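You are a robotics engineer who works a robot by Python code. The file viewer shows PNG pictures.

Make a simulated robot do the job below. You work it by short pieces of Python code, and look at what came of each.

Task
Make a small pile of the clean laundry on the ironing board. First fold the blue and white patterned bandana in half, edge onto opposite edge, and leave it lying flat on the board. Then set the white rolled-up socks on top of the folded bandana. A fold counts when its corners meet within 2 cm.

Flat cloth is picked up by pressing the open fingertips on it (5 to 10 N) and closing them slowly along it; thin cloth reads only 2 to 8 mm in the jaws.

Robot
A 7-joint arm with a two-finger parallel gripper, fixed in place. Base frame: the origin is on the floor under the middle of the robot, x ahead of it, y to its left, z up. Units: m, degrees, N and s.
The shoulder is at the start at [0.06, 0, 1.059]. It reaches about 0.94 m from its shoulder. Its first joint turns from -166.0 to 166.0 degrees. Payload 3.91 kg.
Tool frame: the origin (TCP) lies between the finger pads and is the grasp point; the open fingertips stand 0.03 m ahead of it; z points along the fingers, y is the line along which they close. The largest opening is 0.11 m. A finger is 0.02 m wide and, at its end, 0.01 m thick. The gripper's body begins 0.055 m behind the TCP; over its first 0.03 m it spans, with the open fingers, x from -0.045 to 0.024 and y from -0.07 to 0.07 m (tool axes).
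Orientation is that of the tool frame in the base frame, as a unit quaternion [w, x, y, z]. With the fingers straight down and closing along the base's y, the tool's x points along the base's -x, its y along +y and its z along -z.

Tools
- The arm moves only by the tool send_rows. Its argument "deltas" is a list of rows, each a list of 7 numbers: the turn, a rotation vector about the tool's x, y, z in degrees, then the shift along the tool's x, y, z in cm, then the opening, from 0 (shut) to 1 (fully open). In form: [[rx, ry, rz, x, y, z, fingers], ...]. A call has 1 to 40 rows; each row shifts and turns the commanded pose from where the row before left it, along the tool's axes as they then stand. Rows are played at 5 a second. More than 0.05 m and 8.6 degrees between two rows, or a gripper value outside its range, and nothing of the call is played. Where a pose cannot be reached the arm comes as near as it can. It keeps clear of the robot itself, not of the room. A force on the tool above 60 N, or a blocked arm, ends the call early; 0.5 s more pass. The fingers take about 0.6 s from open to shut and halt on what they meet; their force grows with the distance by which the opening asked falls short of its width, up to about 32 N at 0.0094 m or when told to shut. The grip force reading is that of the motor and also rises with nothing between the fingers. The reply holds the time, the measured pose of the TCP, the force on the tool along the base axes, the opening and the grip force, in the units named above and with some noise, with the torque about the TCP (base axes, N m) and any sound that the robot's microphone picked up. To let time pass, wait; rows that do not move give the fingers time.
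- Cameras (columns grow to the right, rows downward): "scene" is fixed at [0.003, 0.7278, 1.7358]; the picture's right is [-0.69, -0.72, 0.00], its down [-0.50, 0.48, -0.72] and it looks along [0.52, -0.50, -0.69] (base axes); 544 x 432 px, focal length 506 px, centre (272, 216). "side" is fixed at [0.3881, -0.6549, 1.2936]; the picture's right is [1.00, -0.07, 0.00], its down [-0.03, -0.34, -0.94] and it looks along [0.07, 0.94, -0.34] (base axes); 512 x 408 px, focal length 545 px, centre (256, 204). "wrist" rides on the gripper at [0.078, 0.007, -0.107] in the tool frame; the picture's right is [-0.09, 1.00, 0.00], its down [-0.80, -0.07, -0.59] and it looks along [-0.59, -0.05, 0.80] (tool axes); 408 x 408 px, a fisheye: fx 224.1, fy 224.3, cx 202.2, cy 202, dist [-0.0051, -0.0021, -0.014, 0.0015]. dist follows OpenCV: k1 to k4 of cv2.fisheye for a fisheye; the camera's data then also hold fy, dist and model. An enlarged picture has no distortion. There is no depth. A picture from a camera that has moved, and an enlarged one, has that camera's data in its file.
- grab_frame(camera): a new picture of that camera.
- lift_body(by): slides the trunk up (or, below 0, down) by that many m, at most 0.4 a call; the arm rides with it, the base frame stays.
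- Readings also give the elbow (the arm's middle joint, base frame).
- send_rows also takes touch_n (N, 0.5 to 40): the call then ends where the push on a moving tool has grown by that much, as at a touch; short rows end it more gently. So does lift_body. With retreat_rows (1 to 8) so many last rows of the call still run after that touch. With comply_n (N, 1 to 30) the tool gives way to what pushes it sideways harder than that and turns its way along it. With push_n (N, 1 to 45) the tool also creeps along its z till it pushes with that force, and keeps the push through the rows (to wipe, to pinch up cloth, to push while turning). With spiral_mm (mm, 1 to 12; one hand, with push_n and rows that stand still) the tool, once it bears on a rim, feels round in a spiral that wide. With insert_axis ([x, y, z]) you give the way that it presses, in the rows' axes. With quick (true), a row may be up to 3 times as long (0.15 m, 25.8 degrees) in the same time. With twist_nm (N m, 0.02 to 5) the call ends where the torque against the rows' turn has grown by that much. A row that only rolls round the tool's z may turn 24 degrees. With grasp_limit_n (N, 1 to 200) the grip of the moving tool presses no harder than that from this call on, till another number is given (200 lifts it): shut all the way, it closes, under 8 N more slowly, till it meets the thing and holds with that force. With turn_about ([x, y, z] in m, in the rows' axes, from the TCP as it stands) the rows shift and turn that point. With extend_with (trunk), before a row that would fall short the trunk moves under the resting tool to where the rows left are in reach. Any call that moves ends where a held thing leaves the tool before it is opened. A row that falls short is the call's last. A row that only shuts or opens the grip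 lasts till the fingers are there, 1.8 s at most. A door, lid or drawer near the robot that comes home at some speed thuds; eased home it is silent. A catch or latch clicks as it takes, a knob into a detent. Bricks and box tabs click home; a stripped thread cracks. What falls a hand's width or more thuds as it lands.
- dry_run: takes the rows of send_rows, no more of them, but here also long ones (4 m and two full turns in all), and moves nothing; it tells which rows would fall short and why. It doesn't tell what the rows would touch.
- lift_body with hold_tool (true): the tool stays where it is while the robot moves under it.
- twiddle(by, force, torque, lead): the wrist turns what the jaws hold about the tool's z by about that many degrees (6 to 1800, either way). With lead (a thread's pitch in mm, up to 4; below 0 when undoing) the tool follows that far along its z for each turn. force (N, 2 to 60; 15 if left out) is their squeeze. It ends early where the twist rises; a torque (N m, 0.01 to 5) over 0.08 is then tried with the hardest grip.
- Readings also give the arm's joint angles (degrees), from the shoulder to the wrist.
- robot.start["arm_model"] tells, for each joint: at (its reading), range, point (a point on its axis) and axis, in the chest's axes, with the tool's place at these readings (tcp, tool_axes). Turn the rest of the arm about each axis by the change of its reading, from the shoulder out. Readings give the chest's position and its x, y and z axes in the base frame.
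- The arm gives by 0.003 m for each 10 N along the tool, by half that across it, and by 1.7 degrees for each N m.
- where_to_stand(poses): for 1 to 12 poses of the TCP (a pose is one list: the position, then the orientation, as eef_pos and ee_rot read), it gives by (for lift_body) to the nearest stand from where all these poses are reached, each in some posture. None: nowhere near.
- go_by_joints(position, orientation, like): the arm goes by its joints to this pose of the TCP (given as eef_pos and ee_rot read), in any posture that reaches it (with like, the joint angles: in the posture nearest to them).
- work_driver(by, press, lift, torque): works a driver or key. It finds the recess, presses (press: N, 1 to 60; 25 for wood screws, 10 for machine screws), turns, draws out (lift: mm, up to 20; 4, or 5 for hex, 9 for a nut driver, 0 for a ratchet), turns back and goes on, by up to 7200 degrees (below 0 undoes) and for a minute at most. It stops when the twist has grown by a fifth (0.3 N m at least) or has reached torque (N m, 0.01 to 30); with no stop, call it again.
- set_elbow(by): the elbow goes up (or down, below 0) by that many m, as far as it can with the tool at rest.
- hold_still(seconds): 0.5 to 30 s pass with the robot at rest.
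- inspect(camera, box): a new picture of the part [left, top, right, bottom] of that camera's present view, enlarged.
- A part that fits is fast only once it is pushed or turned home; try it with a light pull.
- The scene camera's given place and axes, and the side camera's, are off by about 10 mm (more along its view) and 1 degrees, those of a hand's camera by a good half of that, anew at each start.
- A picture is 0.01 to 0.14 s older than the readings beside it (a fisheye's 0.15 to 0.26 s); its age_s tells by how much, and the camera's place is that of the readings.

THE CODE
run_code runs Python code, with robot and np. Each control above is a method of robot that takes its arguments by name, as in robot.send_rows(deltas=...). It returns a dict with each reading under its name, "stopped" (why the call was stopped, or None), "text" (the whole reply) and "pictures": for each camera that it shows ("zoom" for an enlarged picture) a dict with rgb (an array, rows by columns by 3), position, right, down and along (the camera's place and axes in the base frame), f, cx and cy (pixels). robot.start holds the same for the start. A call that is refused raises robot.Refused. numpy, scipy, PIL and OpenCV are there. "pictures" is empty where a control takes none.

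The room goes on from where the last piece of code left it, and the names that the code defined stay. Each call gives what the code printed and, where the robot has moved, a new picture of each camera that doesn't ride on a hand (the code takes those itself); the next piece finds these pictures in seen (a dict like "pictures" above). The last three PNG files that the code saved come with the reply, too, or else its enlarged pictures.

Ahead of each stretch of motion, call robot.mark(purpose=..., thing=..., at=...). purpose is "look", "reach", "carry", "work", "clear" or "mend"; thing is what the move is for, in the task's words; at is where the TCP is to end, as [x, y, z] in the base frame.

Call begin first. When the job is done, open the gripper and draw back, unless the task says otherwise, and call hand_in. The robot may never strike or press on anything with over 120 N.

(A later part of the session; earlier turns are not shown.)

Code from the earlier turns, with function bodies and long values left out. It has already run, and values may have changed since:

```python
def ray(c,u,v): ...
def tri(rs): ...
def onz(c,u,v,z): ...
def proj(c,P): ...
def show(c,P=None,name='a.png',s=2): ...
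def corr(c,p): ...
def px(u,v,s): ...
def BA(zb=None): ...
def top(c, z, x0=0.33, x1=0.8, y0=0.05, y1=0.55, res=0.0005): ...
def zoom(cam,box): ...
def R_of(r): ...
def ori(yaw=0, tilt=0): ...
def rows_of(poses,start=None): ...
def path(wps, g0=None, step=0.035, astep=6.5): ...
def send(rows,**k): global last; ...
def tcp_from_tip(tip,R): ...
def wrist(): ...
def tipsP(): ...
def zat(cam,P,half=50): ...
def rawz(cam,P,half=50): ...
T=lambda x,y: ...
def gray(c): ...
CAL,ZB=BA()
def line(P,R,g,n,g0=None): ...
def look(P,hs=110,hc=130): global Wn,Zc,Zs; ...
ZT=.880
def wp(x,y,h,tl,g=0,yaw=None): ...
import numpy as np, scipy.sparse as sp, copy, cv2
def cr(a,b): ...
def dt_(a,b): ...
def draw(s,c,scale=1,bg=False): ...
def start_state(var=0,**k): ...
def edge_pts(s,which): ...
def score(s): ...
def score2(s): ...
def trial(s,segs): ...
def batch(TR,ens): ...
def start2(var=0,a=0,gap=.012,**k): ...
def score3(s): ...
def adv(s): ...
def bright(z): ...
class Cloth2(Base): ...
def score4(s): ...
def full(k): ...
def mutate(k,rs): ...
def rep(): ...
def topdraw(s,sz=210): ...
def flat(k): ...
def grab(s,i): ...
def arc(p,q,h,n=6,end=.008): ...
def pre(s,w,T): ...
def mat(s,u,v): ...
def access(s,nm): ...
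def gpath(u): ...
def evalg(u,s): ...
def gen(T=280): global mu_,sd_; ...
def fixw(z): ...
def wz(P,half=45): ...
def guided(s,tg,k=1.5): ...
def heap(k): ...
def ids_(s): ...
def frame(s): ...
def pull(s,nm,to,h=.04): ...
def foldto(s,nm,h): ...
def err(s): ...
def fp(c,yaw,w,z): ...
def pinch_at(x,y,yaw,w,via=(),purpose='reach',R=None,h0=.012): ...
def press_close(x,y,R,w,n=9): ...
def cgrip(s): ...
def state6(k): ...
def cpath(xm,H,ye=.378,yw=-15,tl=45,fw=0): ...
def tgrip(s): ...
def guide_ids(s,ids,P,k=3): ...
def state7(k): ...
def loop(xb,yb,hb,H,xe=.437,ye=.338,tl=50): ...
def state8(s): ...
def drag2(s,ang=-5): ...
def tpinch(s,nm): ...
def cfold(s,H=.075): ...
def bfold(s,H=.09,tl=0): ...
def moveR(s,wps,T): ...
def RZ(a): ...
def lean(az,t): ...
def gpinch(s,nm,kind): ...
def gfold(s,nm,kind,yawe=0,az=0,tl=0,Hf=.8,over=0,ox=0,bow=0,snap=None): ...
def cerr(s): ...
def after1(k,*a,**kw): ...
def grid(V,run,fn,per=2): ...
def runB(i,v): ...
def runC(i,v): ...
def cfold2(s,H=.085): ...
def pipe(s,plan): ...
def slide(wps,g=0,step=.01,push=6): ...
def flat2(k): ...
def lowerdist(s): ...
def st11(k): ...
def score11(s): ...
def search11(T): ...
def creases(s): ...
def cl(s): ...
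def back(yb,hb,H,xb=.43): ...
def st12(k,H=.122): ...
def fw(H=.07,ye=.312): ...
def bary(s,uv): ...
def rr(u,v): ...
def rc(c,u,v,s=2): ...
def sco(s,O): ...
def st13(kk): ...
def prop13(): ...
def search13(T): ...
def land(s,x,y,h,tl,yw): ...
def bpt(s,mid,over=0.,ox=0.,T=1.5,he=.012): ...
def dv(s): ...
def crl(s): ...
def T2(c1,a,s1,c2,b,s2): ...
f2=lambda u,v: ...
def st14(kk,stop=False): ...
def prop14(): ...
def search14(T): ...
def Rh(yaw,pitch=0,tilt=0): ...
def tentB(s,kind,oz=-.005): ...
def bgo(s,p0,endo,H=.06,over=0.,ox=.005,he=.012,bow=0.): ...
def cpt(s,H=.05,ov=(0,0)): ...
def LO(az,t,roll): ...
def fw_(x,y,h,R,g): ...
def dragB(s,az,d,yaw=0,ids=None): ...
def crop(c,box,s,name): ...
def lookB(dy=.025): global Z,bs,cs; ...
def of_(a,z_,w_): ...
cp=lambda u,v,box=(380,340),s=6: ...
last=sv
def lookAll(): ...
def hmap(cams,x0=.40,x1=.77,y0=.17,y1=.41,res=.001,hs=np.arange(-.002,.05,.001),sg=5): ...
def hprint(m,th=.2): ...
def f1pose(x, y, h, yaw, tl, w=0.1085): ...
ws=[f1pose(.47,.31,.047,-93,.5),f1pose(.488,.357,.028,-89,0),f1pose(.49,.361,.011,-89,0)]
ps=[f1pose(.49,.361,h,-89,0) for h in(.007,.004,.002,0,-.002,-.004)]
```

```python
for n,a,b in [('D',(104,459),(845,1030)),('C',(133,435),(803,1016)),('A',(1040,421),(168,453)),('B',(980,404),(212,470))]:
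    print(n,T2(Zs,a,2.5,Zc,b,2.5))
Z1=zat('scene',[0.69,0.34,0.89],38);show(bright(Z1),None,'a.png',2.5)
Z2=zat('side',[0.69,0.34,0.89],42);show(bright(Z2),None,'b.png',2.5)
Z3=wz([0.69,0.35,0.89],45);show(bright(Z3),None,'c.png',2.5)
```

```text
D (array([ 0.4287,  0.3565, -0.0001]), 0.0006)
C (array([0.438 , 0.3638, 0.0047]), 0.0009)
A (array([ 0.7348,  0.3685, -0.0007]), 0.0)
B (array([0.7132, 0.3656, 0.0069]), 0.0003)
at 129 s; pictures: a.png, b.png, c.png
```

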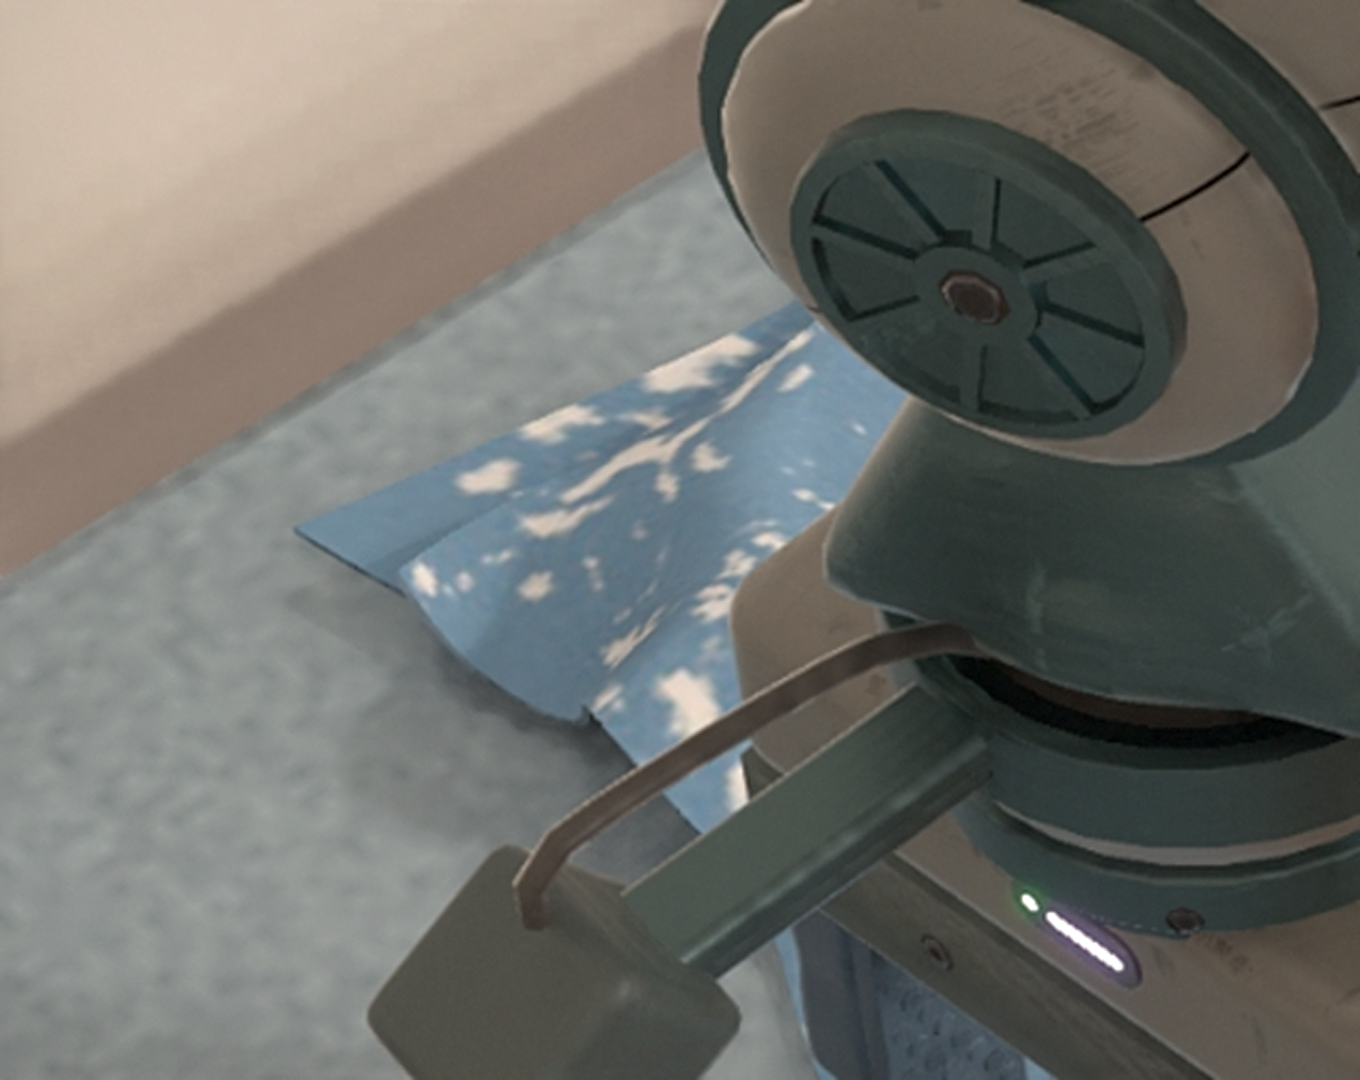

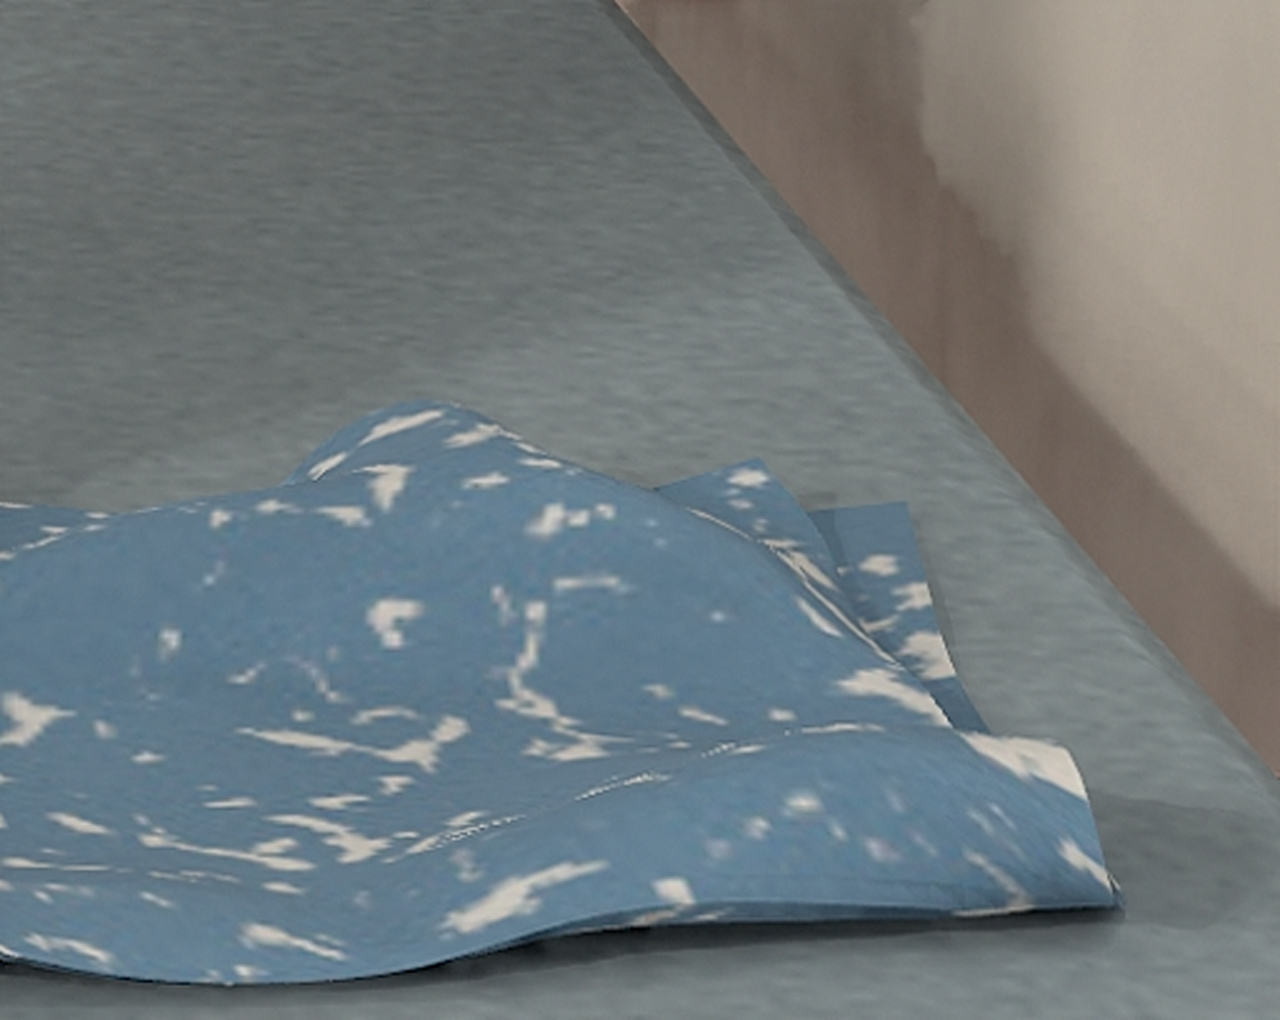

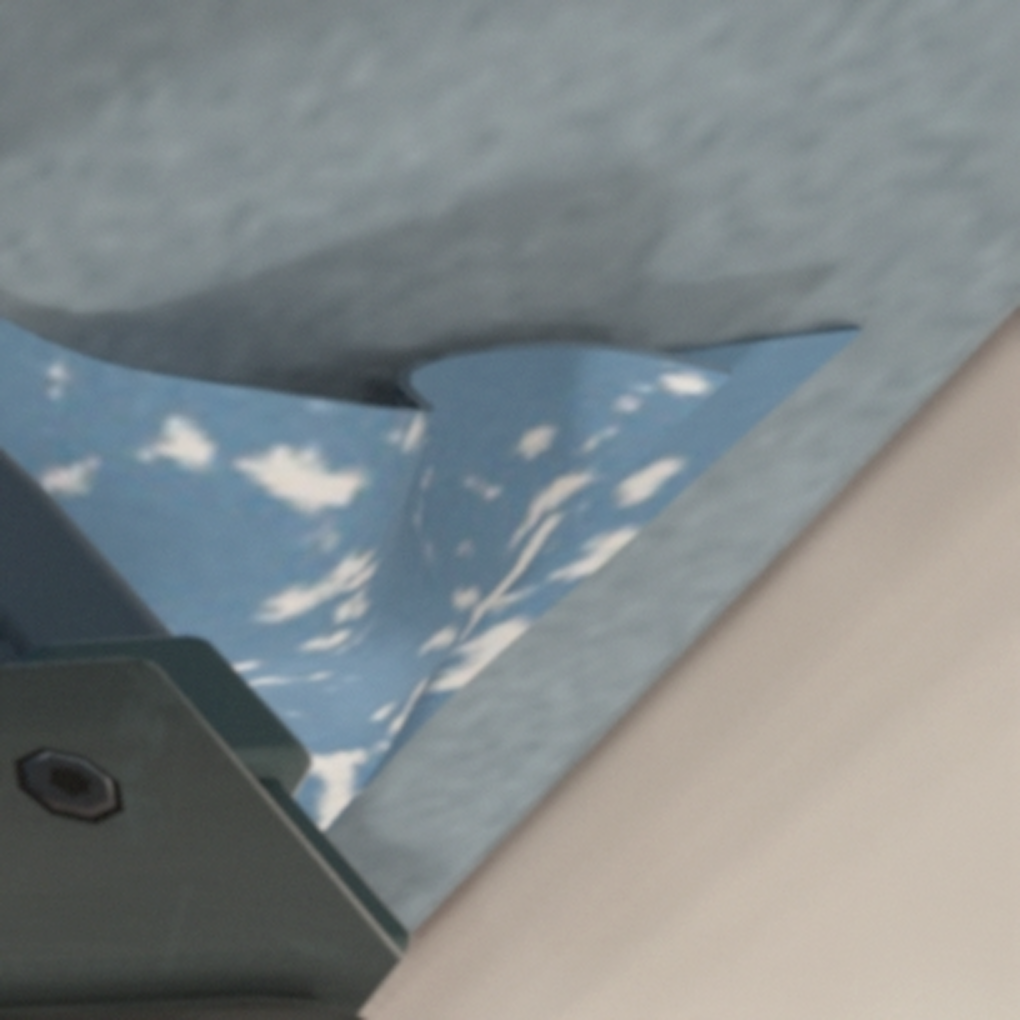

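```python
def dens(pts,n=400):
    pts=np.array(pts,float);t=np.r_[0,np.cumsum(np.linalg.norm(np.diff(pts,axis=0),axis=1))];s=np.linspace(0,t[-1],n)
    return np.c_[np.interp(s,t,pts[:,0]),np.interp(s,t,pts[:,1])]
ew=dens([(727,373),(660,357),(600,345),(550,341),(500,345),(450,355),(420,367),(410,380),(416,397),(428,408)])
es=[(398,570),(415,600),(440,635),(470,665),(510,693),(550,715),(575,721),(587,708)]
for a in es:
    r=[(T2(Z1,a,2.5,Z3,tuple(b),2.5),b) for b in ew[::4]]
    r.sort(key=lambda q:q[0][1]);print(a,r[0],np.round(onz(Z1,*px(*a,2.5),ZB+.001),4))
for b in [(727,373),(660,357),(600,345),(550,341),(500,345),(450,355),(420,367)]:
    print(b,np.round(onz(Z3,*px(*b,2.5),ZB+.001),4))
print('A',T2(Z1,(295,530),2.5,Z3,(860,327),2.5),T2(Z1,(295,530),2.5,Z2,(907,502),2.5))
print('B',T2(Z1,(398,570),2.5,Z3,(727,373),2.5),T2(Z1,(398,570),2.5,Z2,(762,458),2.5))
print('hump',T2(Z1,(600,725),2.5,Z2,(430,402),2.5),T2(Z3,(410,408),2.5,Z2,(430,402),2.5))
print('lower edge',np.round(onz(Z3,*px(670,351,2.5),ZB),4),np.round(onz(Z1,*px(405,595,2.5),ZB),4))
hprint(hmap([Zc,Zs]),.15)
```

```text
(398, 570) ((array([0.7127, 0.3664, 0.0075]), 0.0), array([727., 373.])) [0.7181 0.3637 0.8801]
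(415, 600) ((array([0.706 , 0.3684, 0.0089]), 0.0), array([691.4677, 364.5147])) [0.7125 0.3651 0.8801]
(440, 635) ((array([0.7016, 0.3682, 0.0058]), 0.0), array([627.2447, 350.4489])) [0.7055 0.3662 0.8801]
(470, 665) ((array([0.6985, 0.3666, 0.0013]), 0.0), array([558.5072, 341.6806])) [0.6988 0.3664 0.8801]
(510, 693) ((array([0.6914, 0.3656, 0.0012]), 0.0), array([493.0748, 346.385 ])) [0.6915 0.3655 0.8801]
(550, 715) ((array([0.6829, 0.3652, 0.0038]), 0.0), array([436.5163, 360.3935])) [0.6851 0.364  0.8801]
(575, 721) ((array([0.6766, 0.3653, 0.0081]), 0.0), array([410.7997, 378.9604])) [0.6821 0.3624 0.8801]
(587, 708) ((array([0.6757, 0.3642, 0.0103]), 0.0003), array([415.6427, 395.9876])) [0.6828 0.36   0.8801]
(727, 373) [0.7218 0.3624 0.8801]
(660, 357) [0.7123 0.3645 0.8801]
(600, 345) [0.7041 0.366  0.8801]
(550, 341) [0.6978 0.3664 0.8801]
(500, 345) [0.6923 0.3658 0.8801]
(450, 355) [0.6873 0.3642 0.8801]
(420, 367) [0.6847 0.3625 0.8801]
A (array([0.7329, 0.3691, 0.0009]), 0.0001) (array([ 0.7347,  0.3684, -0.0008]), 0.0003)
B (array([0.7127, 0.3664, 0.0075]), 0.0) (array([0.7133, 0.3662, 0.0072]), 0.0003)
hump (array([0.6673, 0.367 , 0.0166]), 0.0) (array([0.6678, 0.3675, 0.0169]), 0.0007)
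lower edge [0.7142 0.3647 0.8791] [0.7148 0.3651 0.8791]
x\y  400 390 380 370 360 350 340 330 320 310 300 290 280 270 260 250 240 230 220 210 200 190 180
0.75   2   4   2   4   5   2   4   4   4   4   1   .   .   .   .   .   .   .   .   .  31   .   .
0.73  23  24  25  26   0   0  25  27  26  24   .   .   .   .   .   .   .   .   .   .   .   .   .
0.71  46  49  49  47  49  49  45  46  44   0   .   .   .   .   .   .   .   .   .   .   .   .   .
0.69   .   .   .   .   .   .   3   .   .   .   .   .   .   .  43   .   .   1   1   .   .   .   .
0.67   .   .   .   .   .   .   .   .   .   .  34  17   .  47   .   .   .   .   .   .   .   .   .
0.65   .   .   .   .   .   .   .   .   .   .   .  12  13  14   .   .   .   .   6   6   .   .   .
0.63   .   .   .   .   .   .   .  19   .   .   .   .   .   .   .   .   .  28  21  16   .   .   .
0.61   .   .   0   1   .   .   .   .  19   .   .   .   .   .   .   .   .   4   3   .   .   .   .
0.59   .   .   .   1   1   .   .   .  47   .   .   .   .   .   .   .   .   7   1   .   .   .   .
0.57   .   0   0   0   1  12  31  30  30  31   .   .   .   .   .   .   .   .   .   .   .   .   .
0.55   .   .   1   1   2  12   .   .   .   .  36  36   .   .   .   .   7  10   .   .   .   .   .
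0.53   .   .   2   3   2   2   2   .   .   .   5   5  12   .  43  44   5  19   .   .   .   .   .
0.51   .   .   .   3   3   2   2   .   .   .   .   1   1  18  12  40   .   .   .   .   .   .   .
0.49   .   .   .   1   .   .   .   6   6   2   2   .  28  28  34  19  18  18  17   .   .   .   .
0.47   .   .   .   .   .   .   .   7   5   2   2   2   .  26   .  -1   .  16  17   8   .   .   .
0.45   .   .   .   3   3   .   .   3   3   3   3   2   2  21  14   .  44   .  18   .   .   .   .
0.43   .   .   .   .   0   0   0   1   1   1   3   3   2   2   .   .   .  20  20   .   .   .   .
0.41   .   .   .   .   .   .   .   .   .   .   .   .   .   .   .   .   .   .   .   .   .   .   .
at 129 s; pictures: none, as the robot has not moved
```

```python
def f2pose(x,y,h,yaw,tl,w=.1085):
    R=ori(yaw,tl);return (tcp_from_tip(np.array([x,y,ZT+h])-R.apply([0,w/2+.005,0]),R),R,1)
ws=[(np.array([0.531,0.370,0.930]),ori(-84),1),f2pose(0.64,0.378,.04,-92,1.5),f2pose(0.687,0.370,.03,-98,3),f2pose(0.689,0.369,.012,-98,3)]
rows=rows_of(path(ws,g0=1,step=.03),start=(np.array([0.530,0.371,0.9100]),ori(-84)))
chk=rows_of(path(ws,g0=1,step=.03)+[f2pose(0.689,0.369,0,-98,3),f2pose(0.715,0.38,-.003,-98,3)])
d=robot.dry_run(deltas=chk);print(d['text'],len(rows),ws[-1][0])
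```

```text
every row is in reach 7 [0.632  0.377  0.9251]
at 129 s; pictures: scene, side
```

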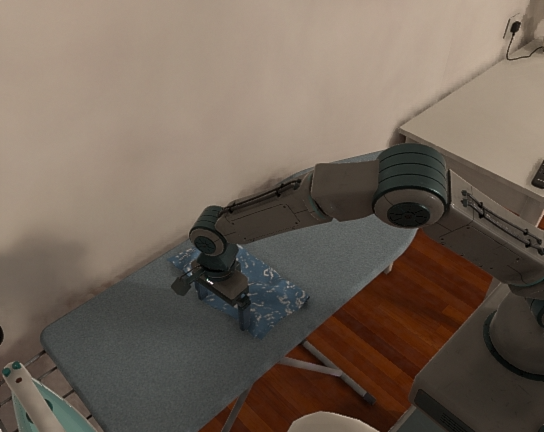

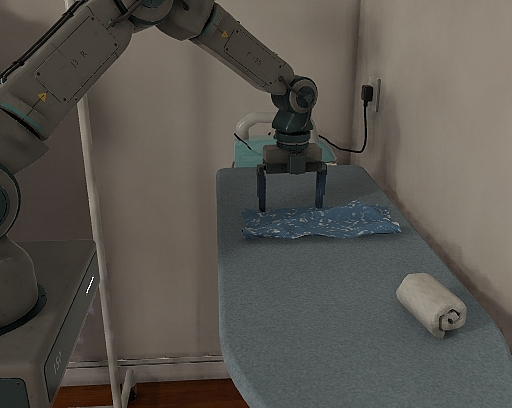

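```python
rows=rows_of(path(ws,g0=1,step=.02),start=(np.array([0.530,0.371,0.9100]),ori(-84)))
robot.mark(purpose="mend",thing="blue and white patterned bandana",at=[0.632,0.377,0.915])
send(rows)
print(np.round(tipsP(),4))
lookAll()
```

```text
{'stopped': None, 'clock': 131.6, 'eef_pos': [0.6326, 0.3747, 0.9242], 'ee_rot': [-0.02, 0.754, 0.657, -0.018], 'force': [-0.5, 0.2, -0.4], 'wrist_torque': [0.05, 0.0, 0.01], 'grip_width': 0.1084, 'finger_force': 0.0}
[[0.5661 0.3738 0.8977]
 [0.5689 0.3936 0.8977]
 [0.576  0.3724 0.8972]
 [0.5788 0.3922 0.8971]
 [0.6832 0.3576 0.8913]
 [0.686  0.3774 0.8913]
 [0.6931 0.3562 0.8908]
 [0.6959 0.376  0.8908]]
at 132 s; pictures: scene, side, a.png, b.png, c.png
```

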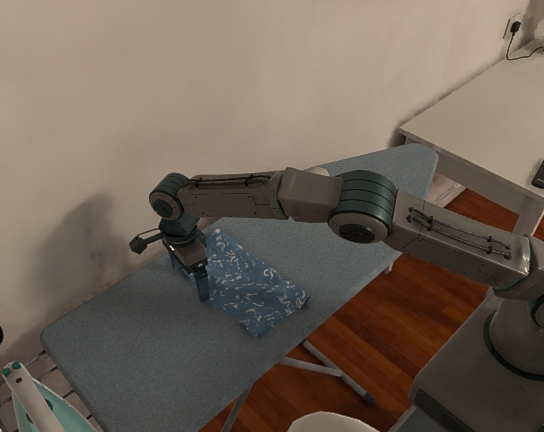

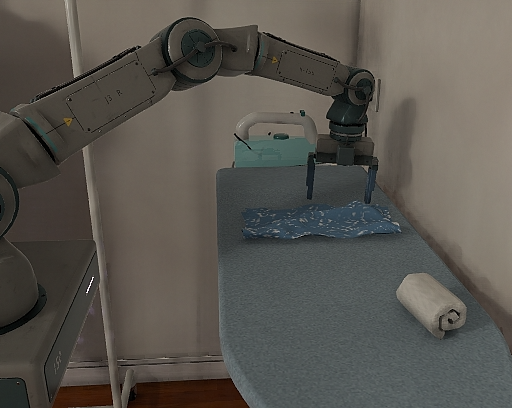

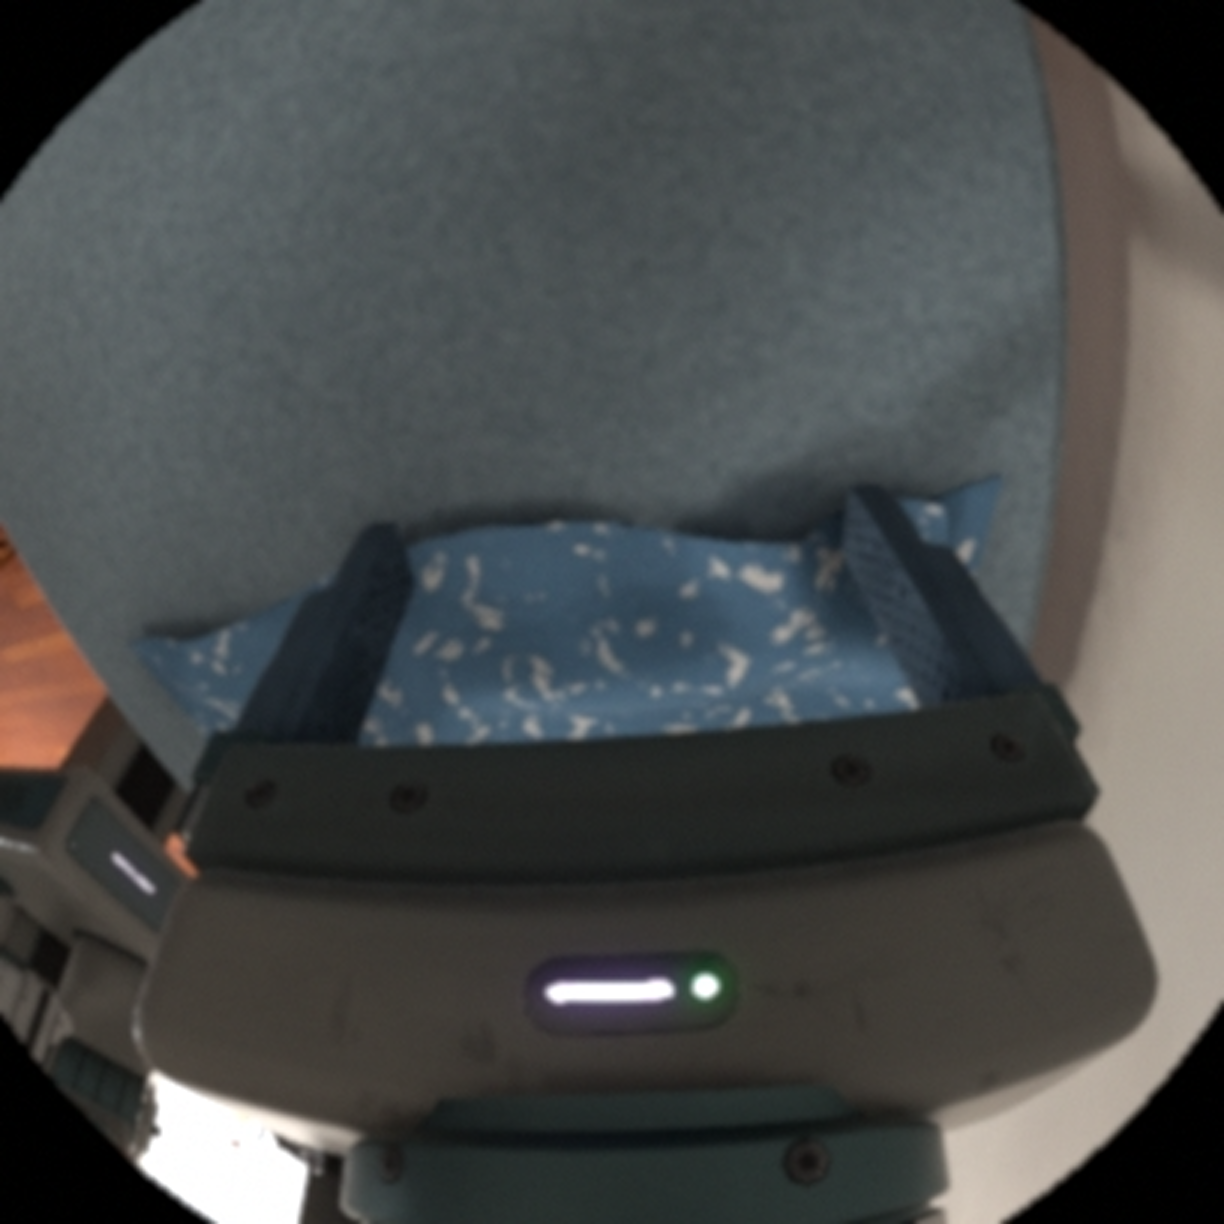

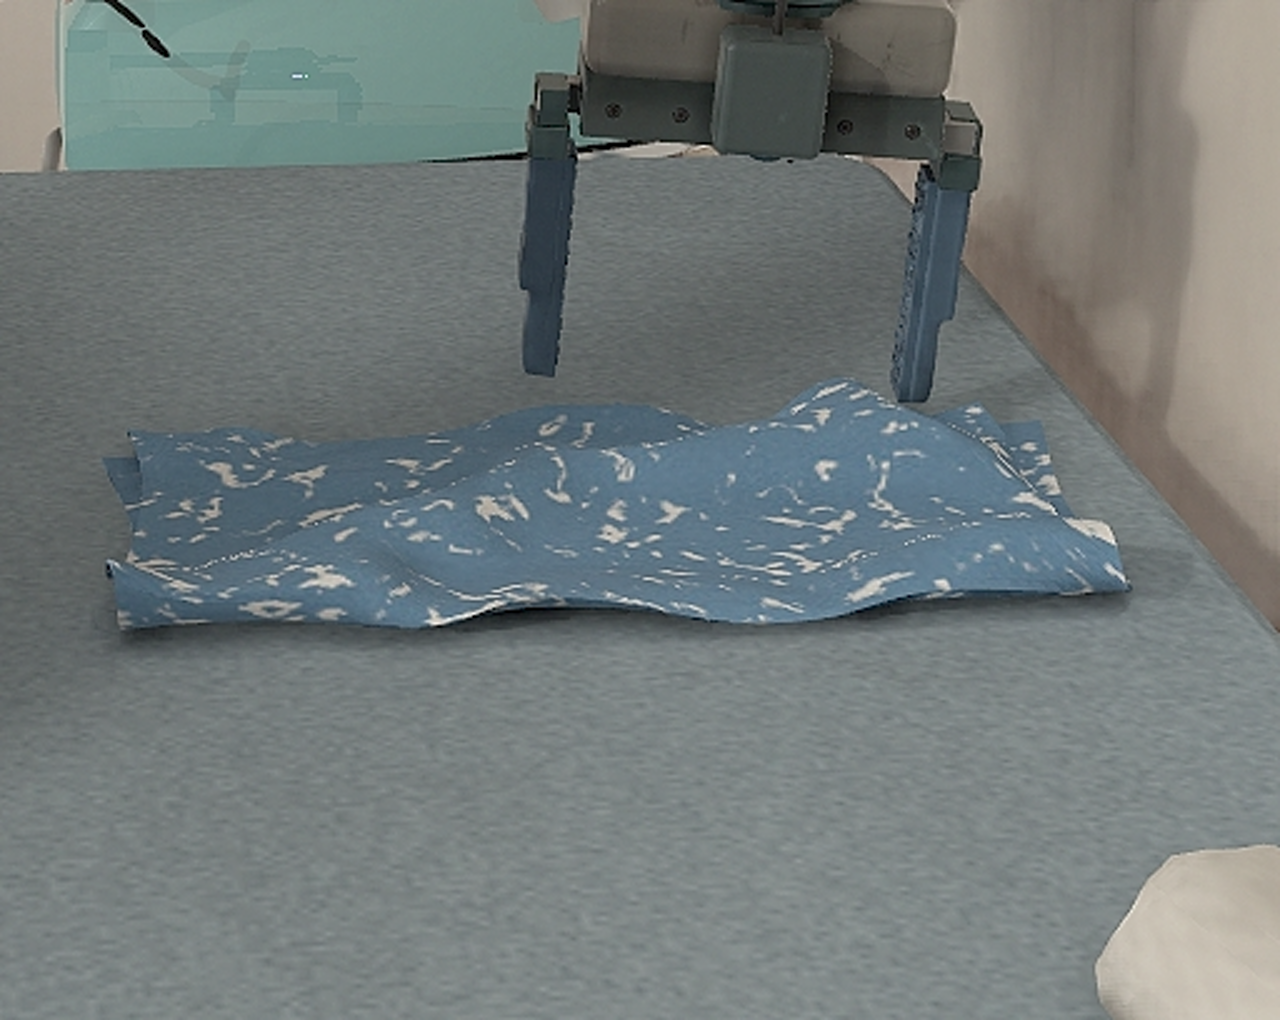

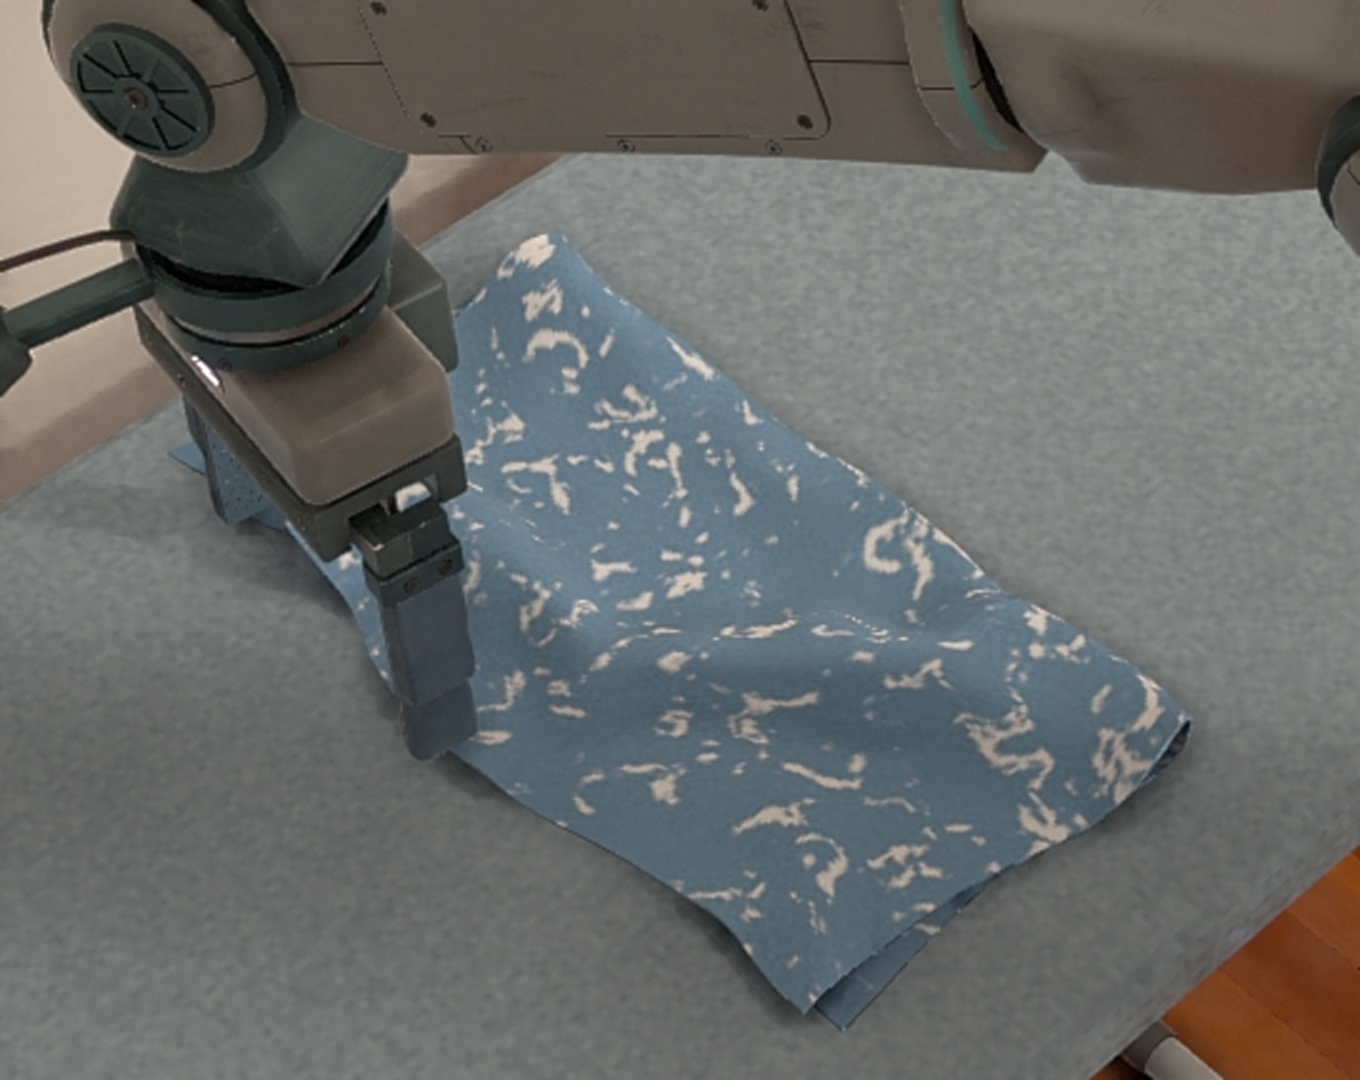

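```python
P,R,_=f2pose(0.689,0.3695,-.003,-98,3.5)
send(rows_of(line(P,R,1,5)),touch_n=2)
print(np.round(tipsP(),4))
Z1=zat('scene',[0.69,0.34,0.89],38);show(bright(Z1),None,'a.png',2.5)
Z2=zat('side',[0.69,0.34,0.89],42);show(bright(Z2),None,'b.png',2.5)
Z3=wz([0.69,0.35,0.89],55);show(bright(Z3),None,'c.png',2.5)
```

```text
{'stopped': "stopped in row 5: the force on the tool changed by as much as was asked; the commanded pose now lies on the row's line, as far along as the tool got", 'clock': 133.1, 'eef_pos': [0.6334, 0.3767, 0.9146], 'ee_rot': [-0.021, 0.755, 0.655, -0.018], 'force': [-0.1, -0.1, 1.9], 'wrist_torque': [-0.01, -0.04, 0.01], 'grip_width': 0.1084, 'finger_force': 0.1}
[[0.5669 0.3761 0.8882]
 [0.5697 0.3959 0.8882]
 [0.5768 0.3747 0.8876]
 [0.5796 0.3945 0.8876]
 [0.6839 0.3594 0.8816]
 [0.6867 0.3792 0.8817]
 [0.6938 0.358  0.8811]
 [0.6966 0.3778 0.8811]]
at 133 s; pictures: scene, side, a.png, b.png, c.png
```

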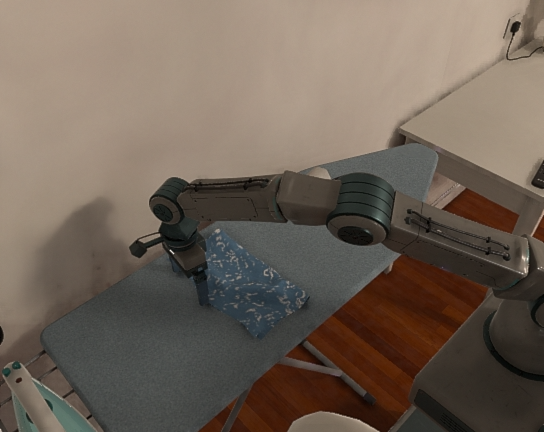

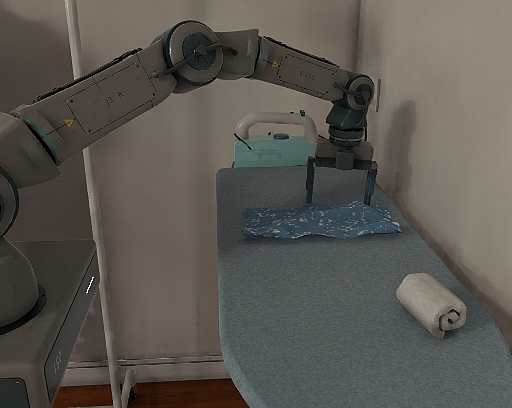

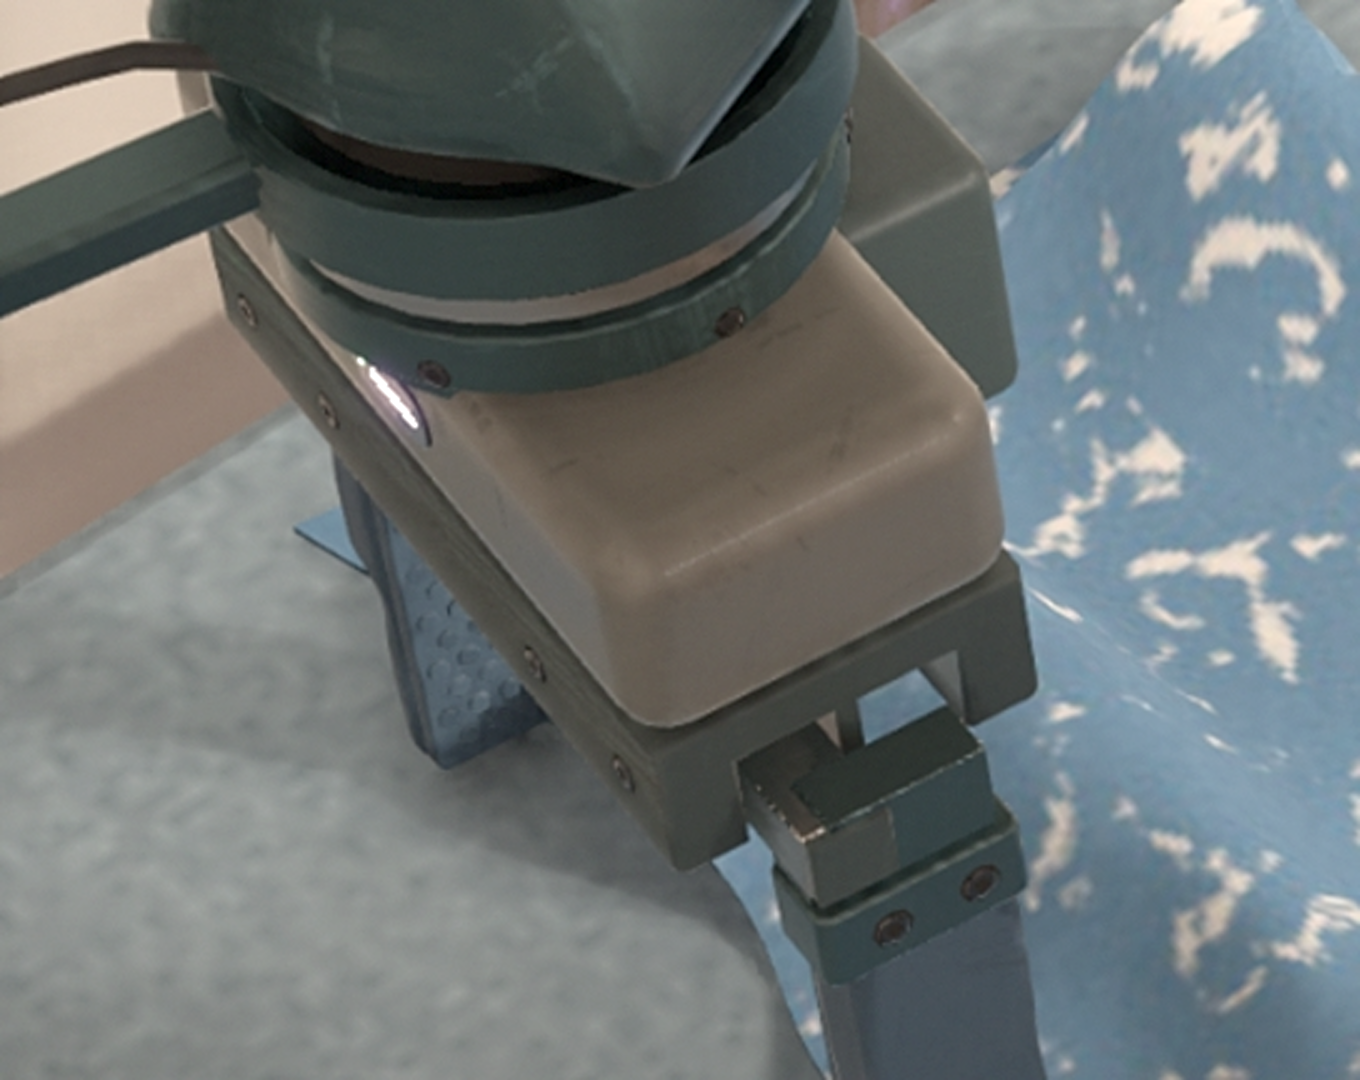

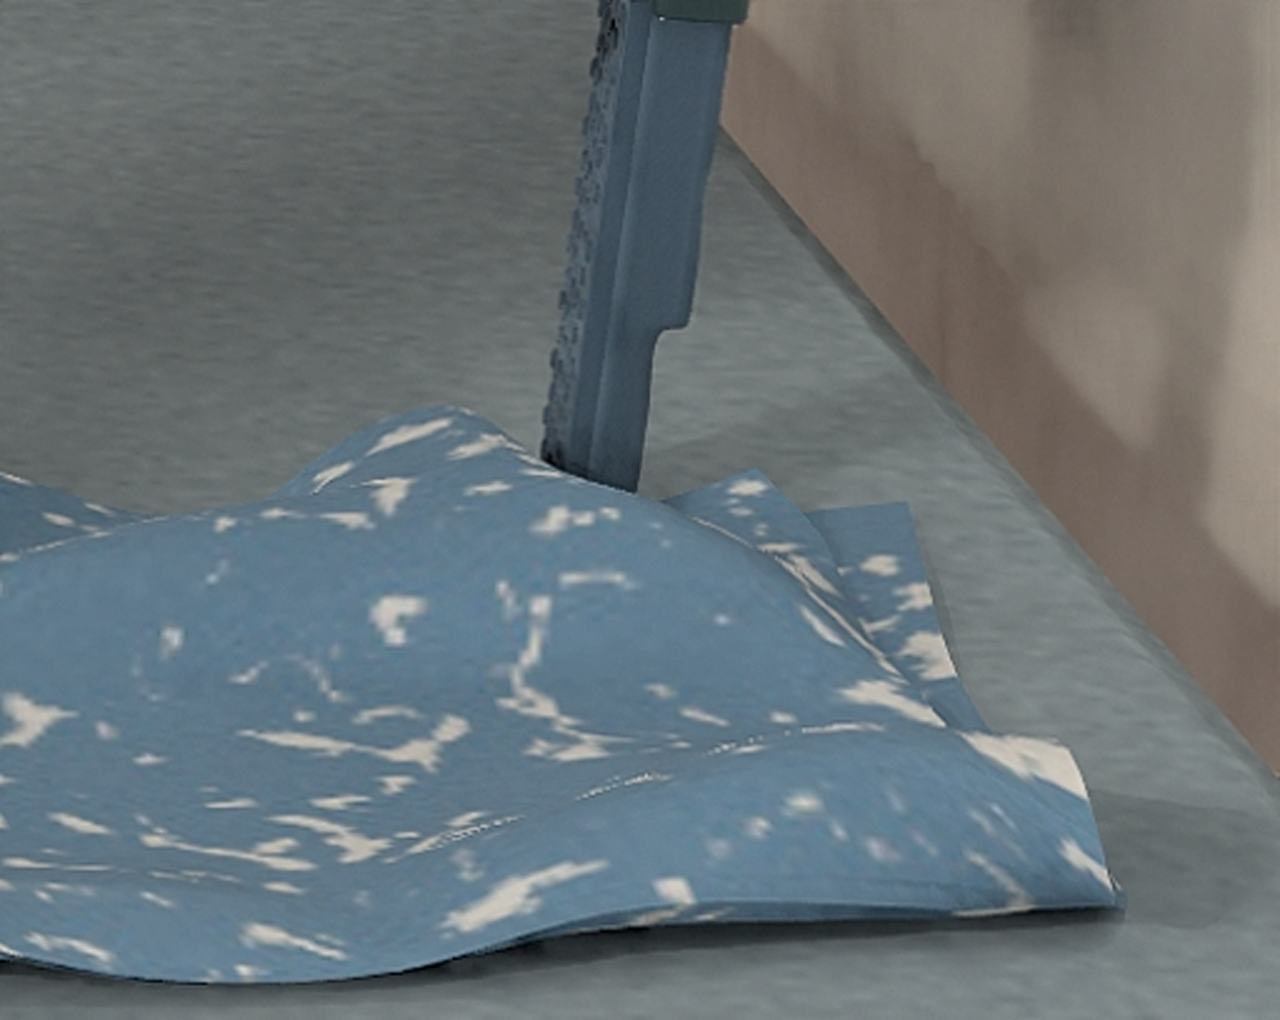

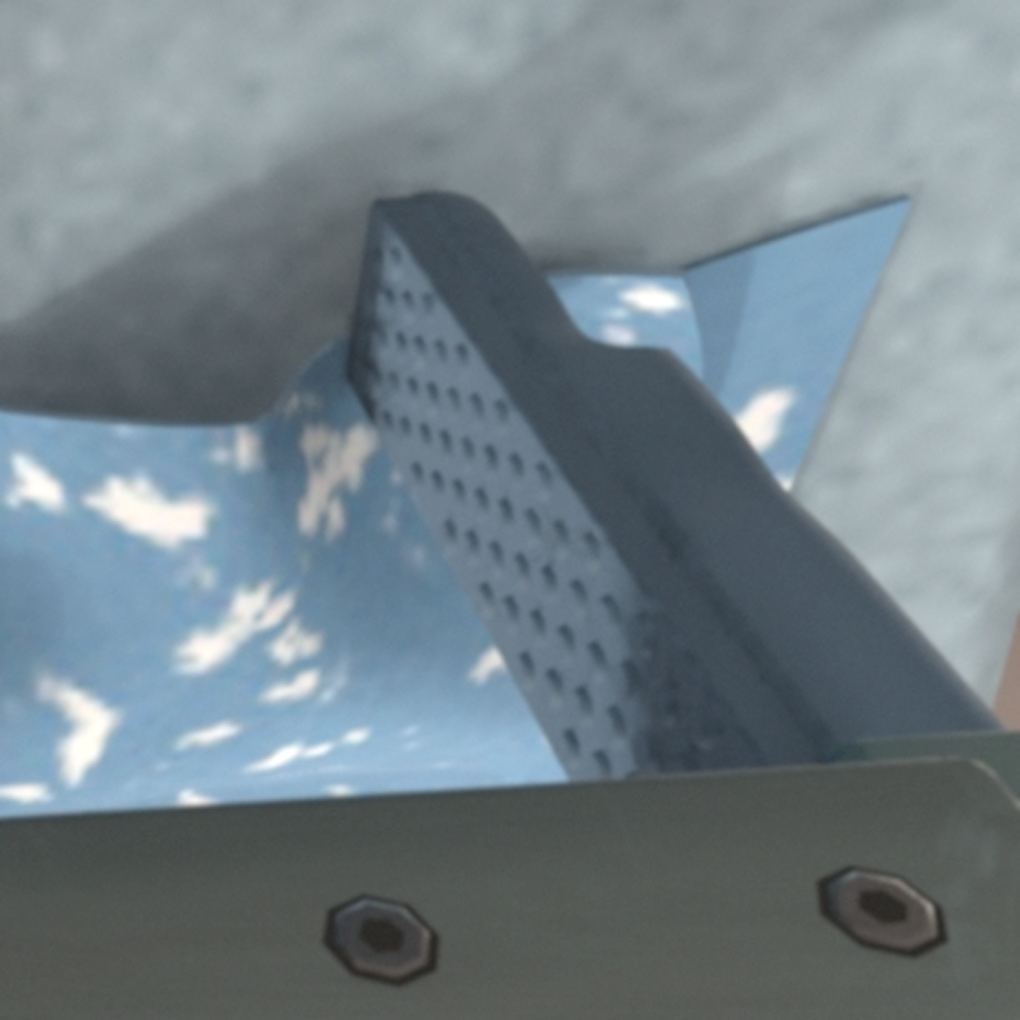

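```python
robot.mark(purpose="mend",thing="blue and white patterned bandana",at=[0.653,0.385,0.914])
p0=np.array(last['eef_pos']);Rk=R_of(last)
send([[0,0,0,0,0,0,1]]+rows_of(line(p0+[0.012,0.005,0],Rk,1,4)),push_n=5)
def lookB():
    global Z1,Z2,Z3
    Z1=zat('scene',[0.585,0.28,0.89],95);show(bright(Z1),None,'a.png',2.5)
    Z2=zat('side',[0.69,0.34,0.89],42);show(bright(Z2),None,'b.png',2.5)
    Z3=wz([0.70,0.355,0.89],55);show(bright(Z3),None,'c.png',2.5)
print(np.round(tipsP(),4)[4:]);lookB()
```

```text
{'stopped': None, 'clock': 134.5, 'eef_pos': [0.6437, 0.3803, 0.914], 'ee_rot': [-0.019, 0.757, 0.653, -0.017], 'force': [-2.3, -1.5, 3.5], 'wrist_torque': [-0.08, -0.19, -0.1], 'grip_width': 0.1079, 'finger_force': 0.0}
[[0.694  0.3627 0.8813]
 [0.6969 0.3825 0.8813]
 [0.7039 0.3612 0.8808]
 [0.7068 0.381  0.8808]]
at 134 s; pictures: scene, side, a.png, b.png, c.png
```

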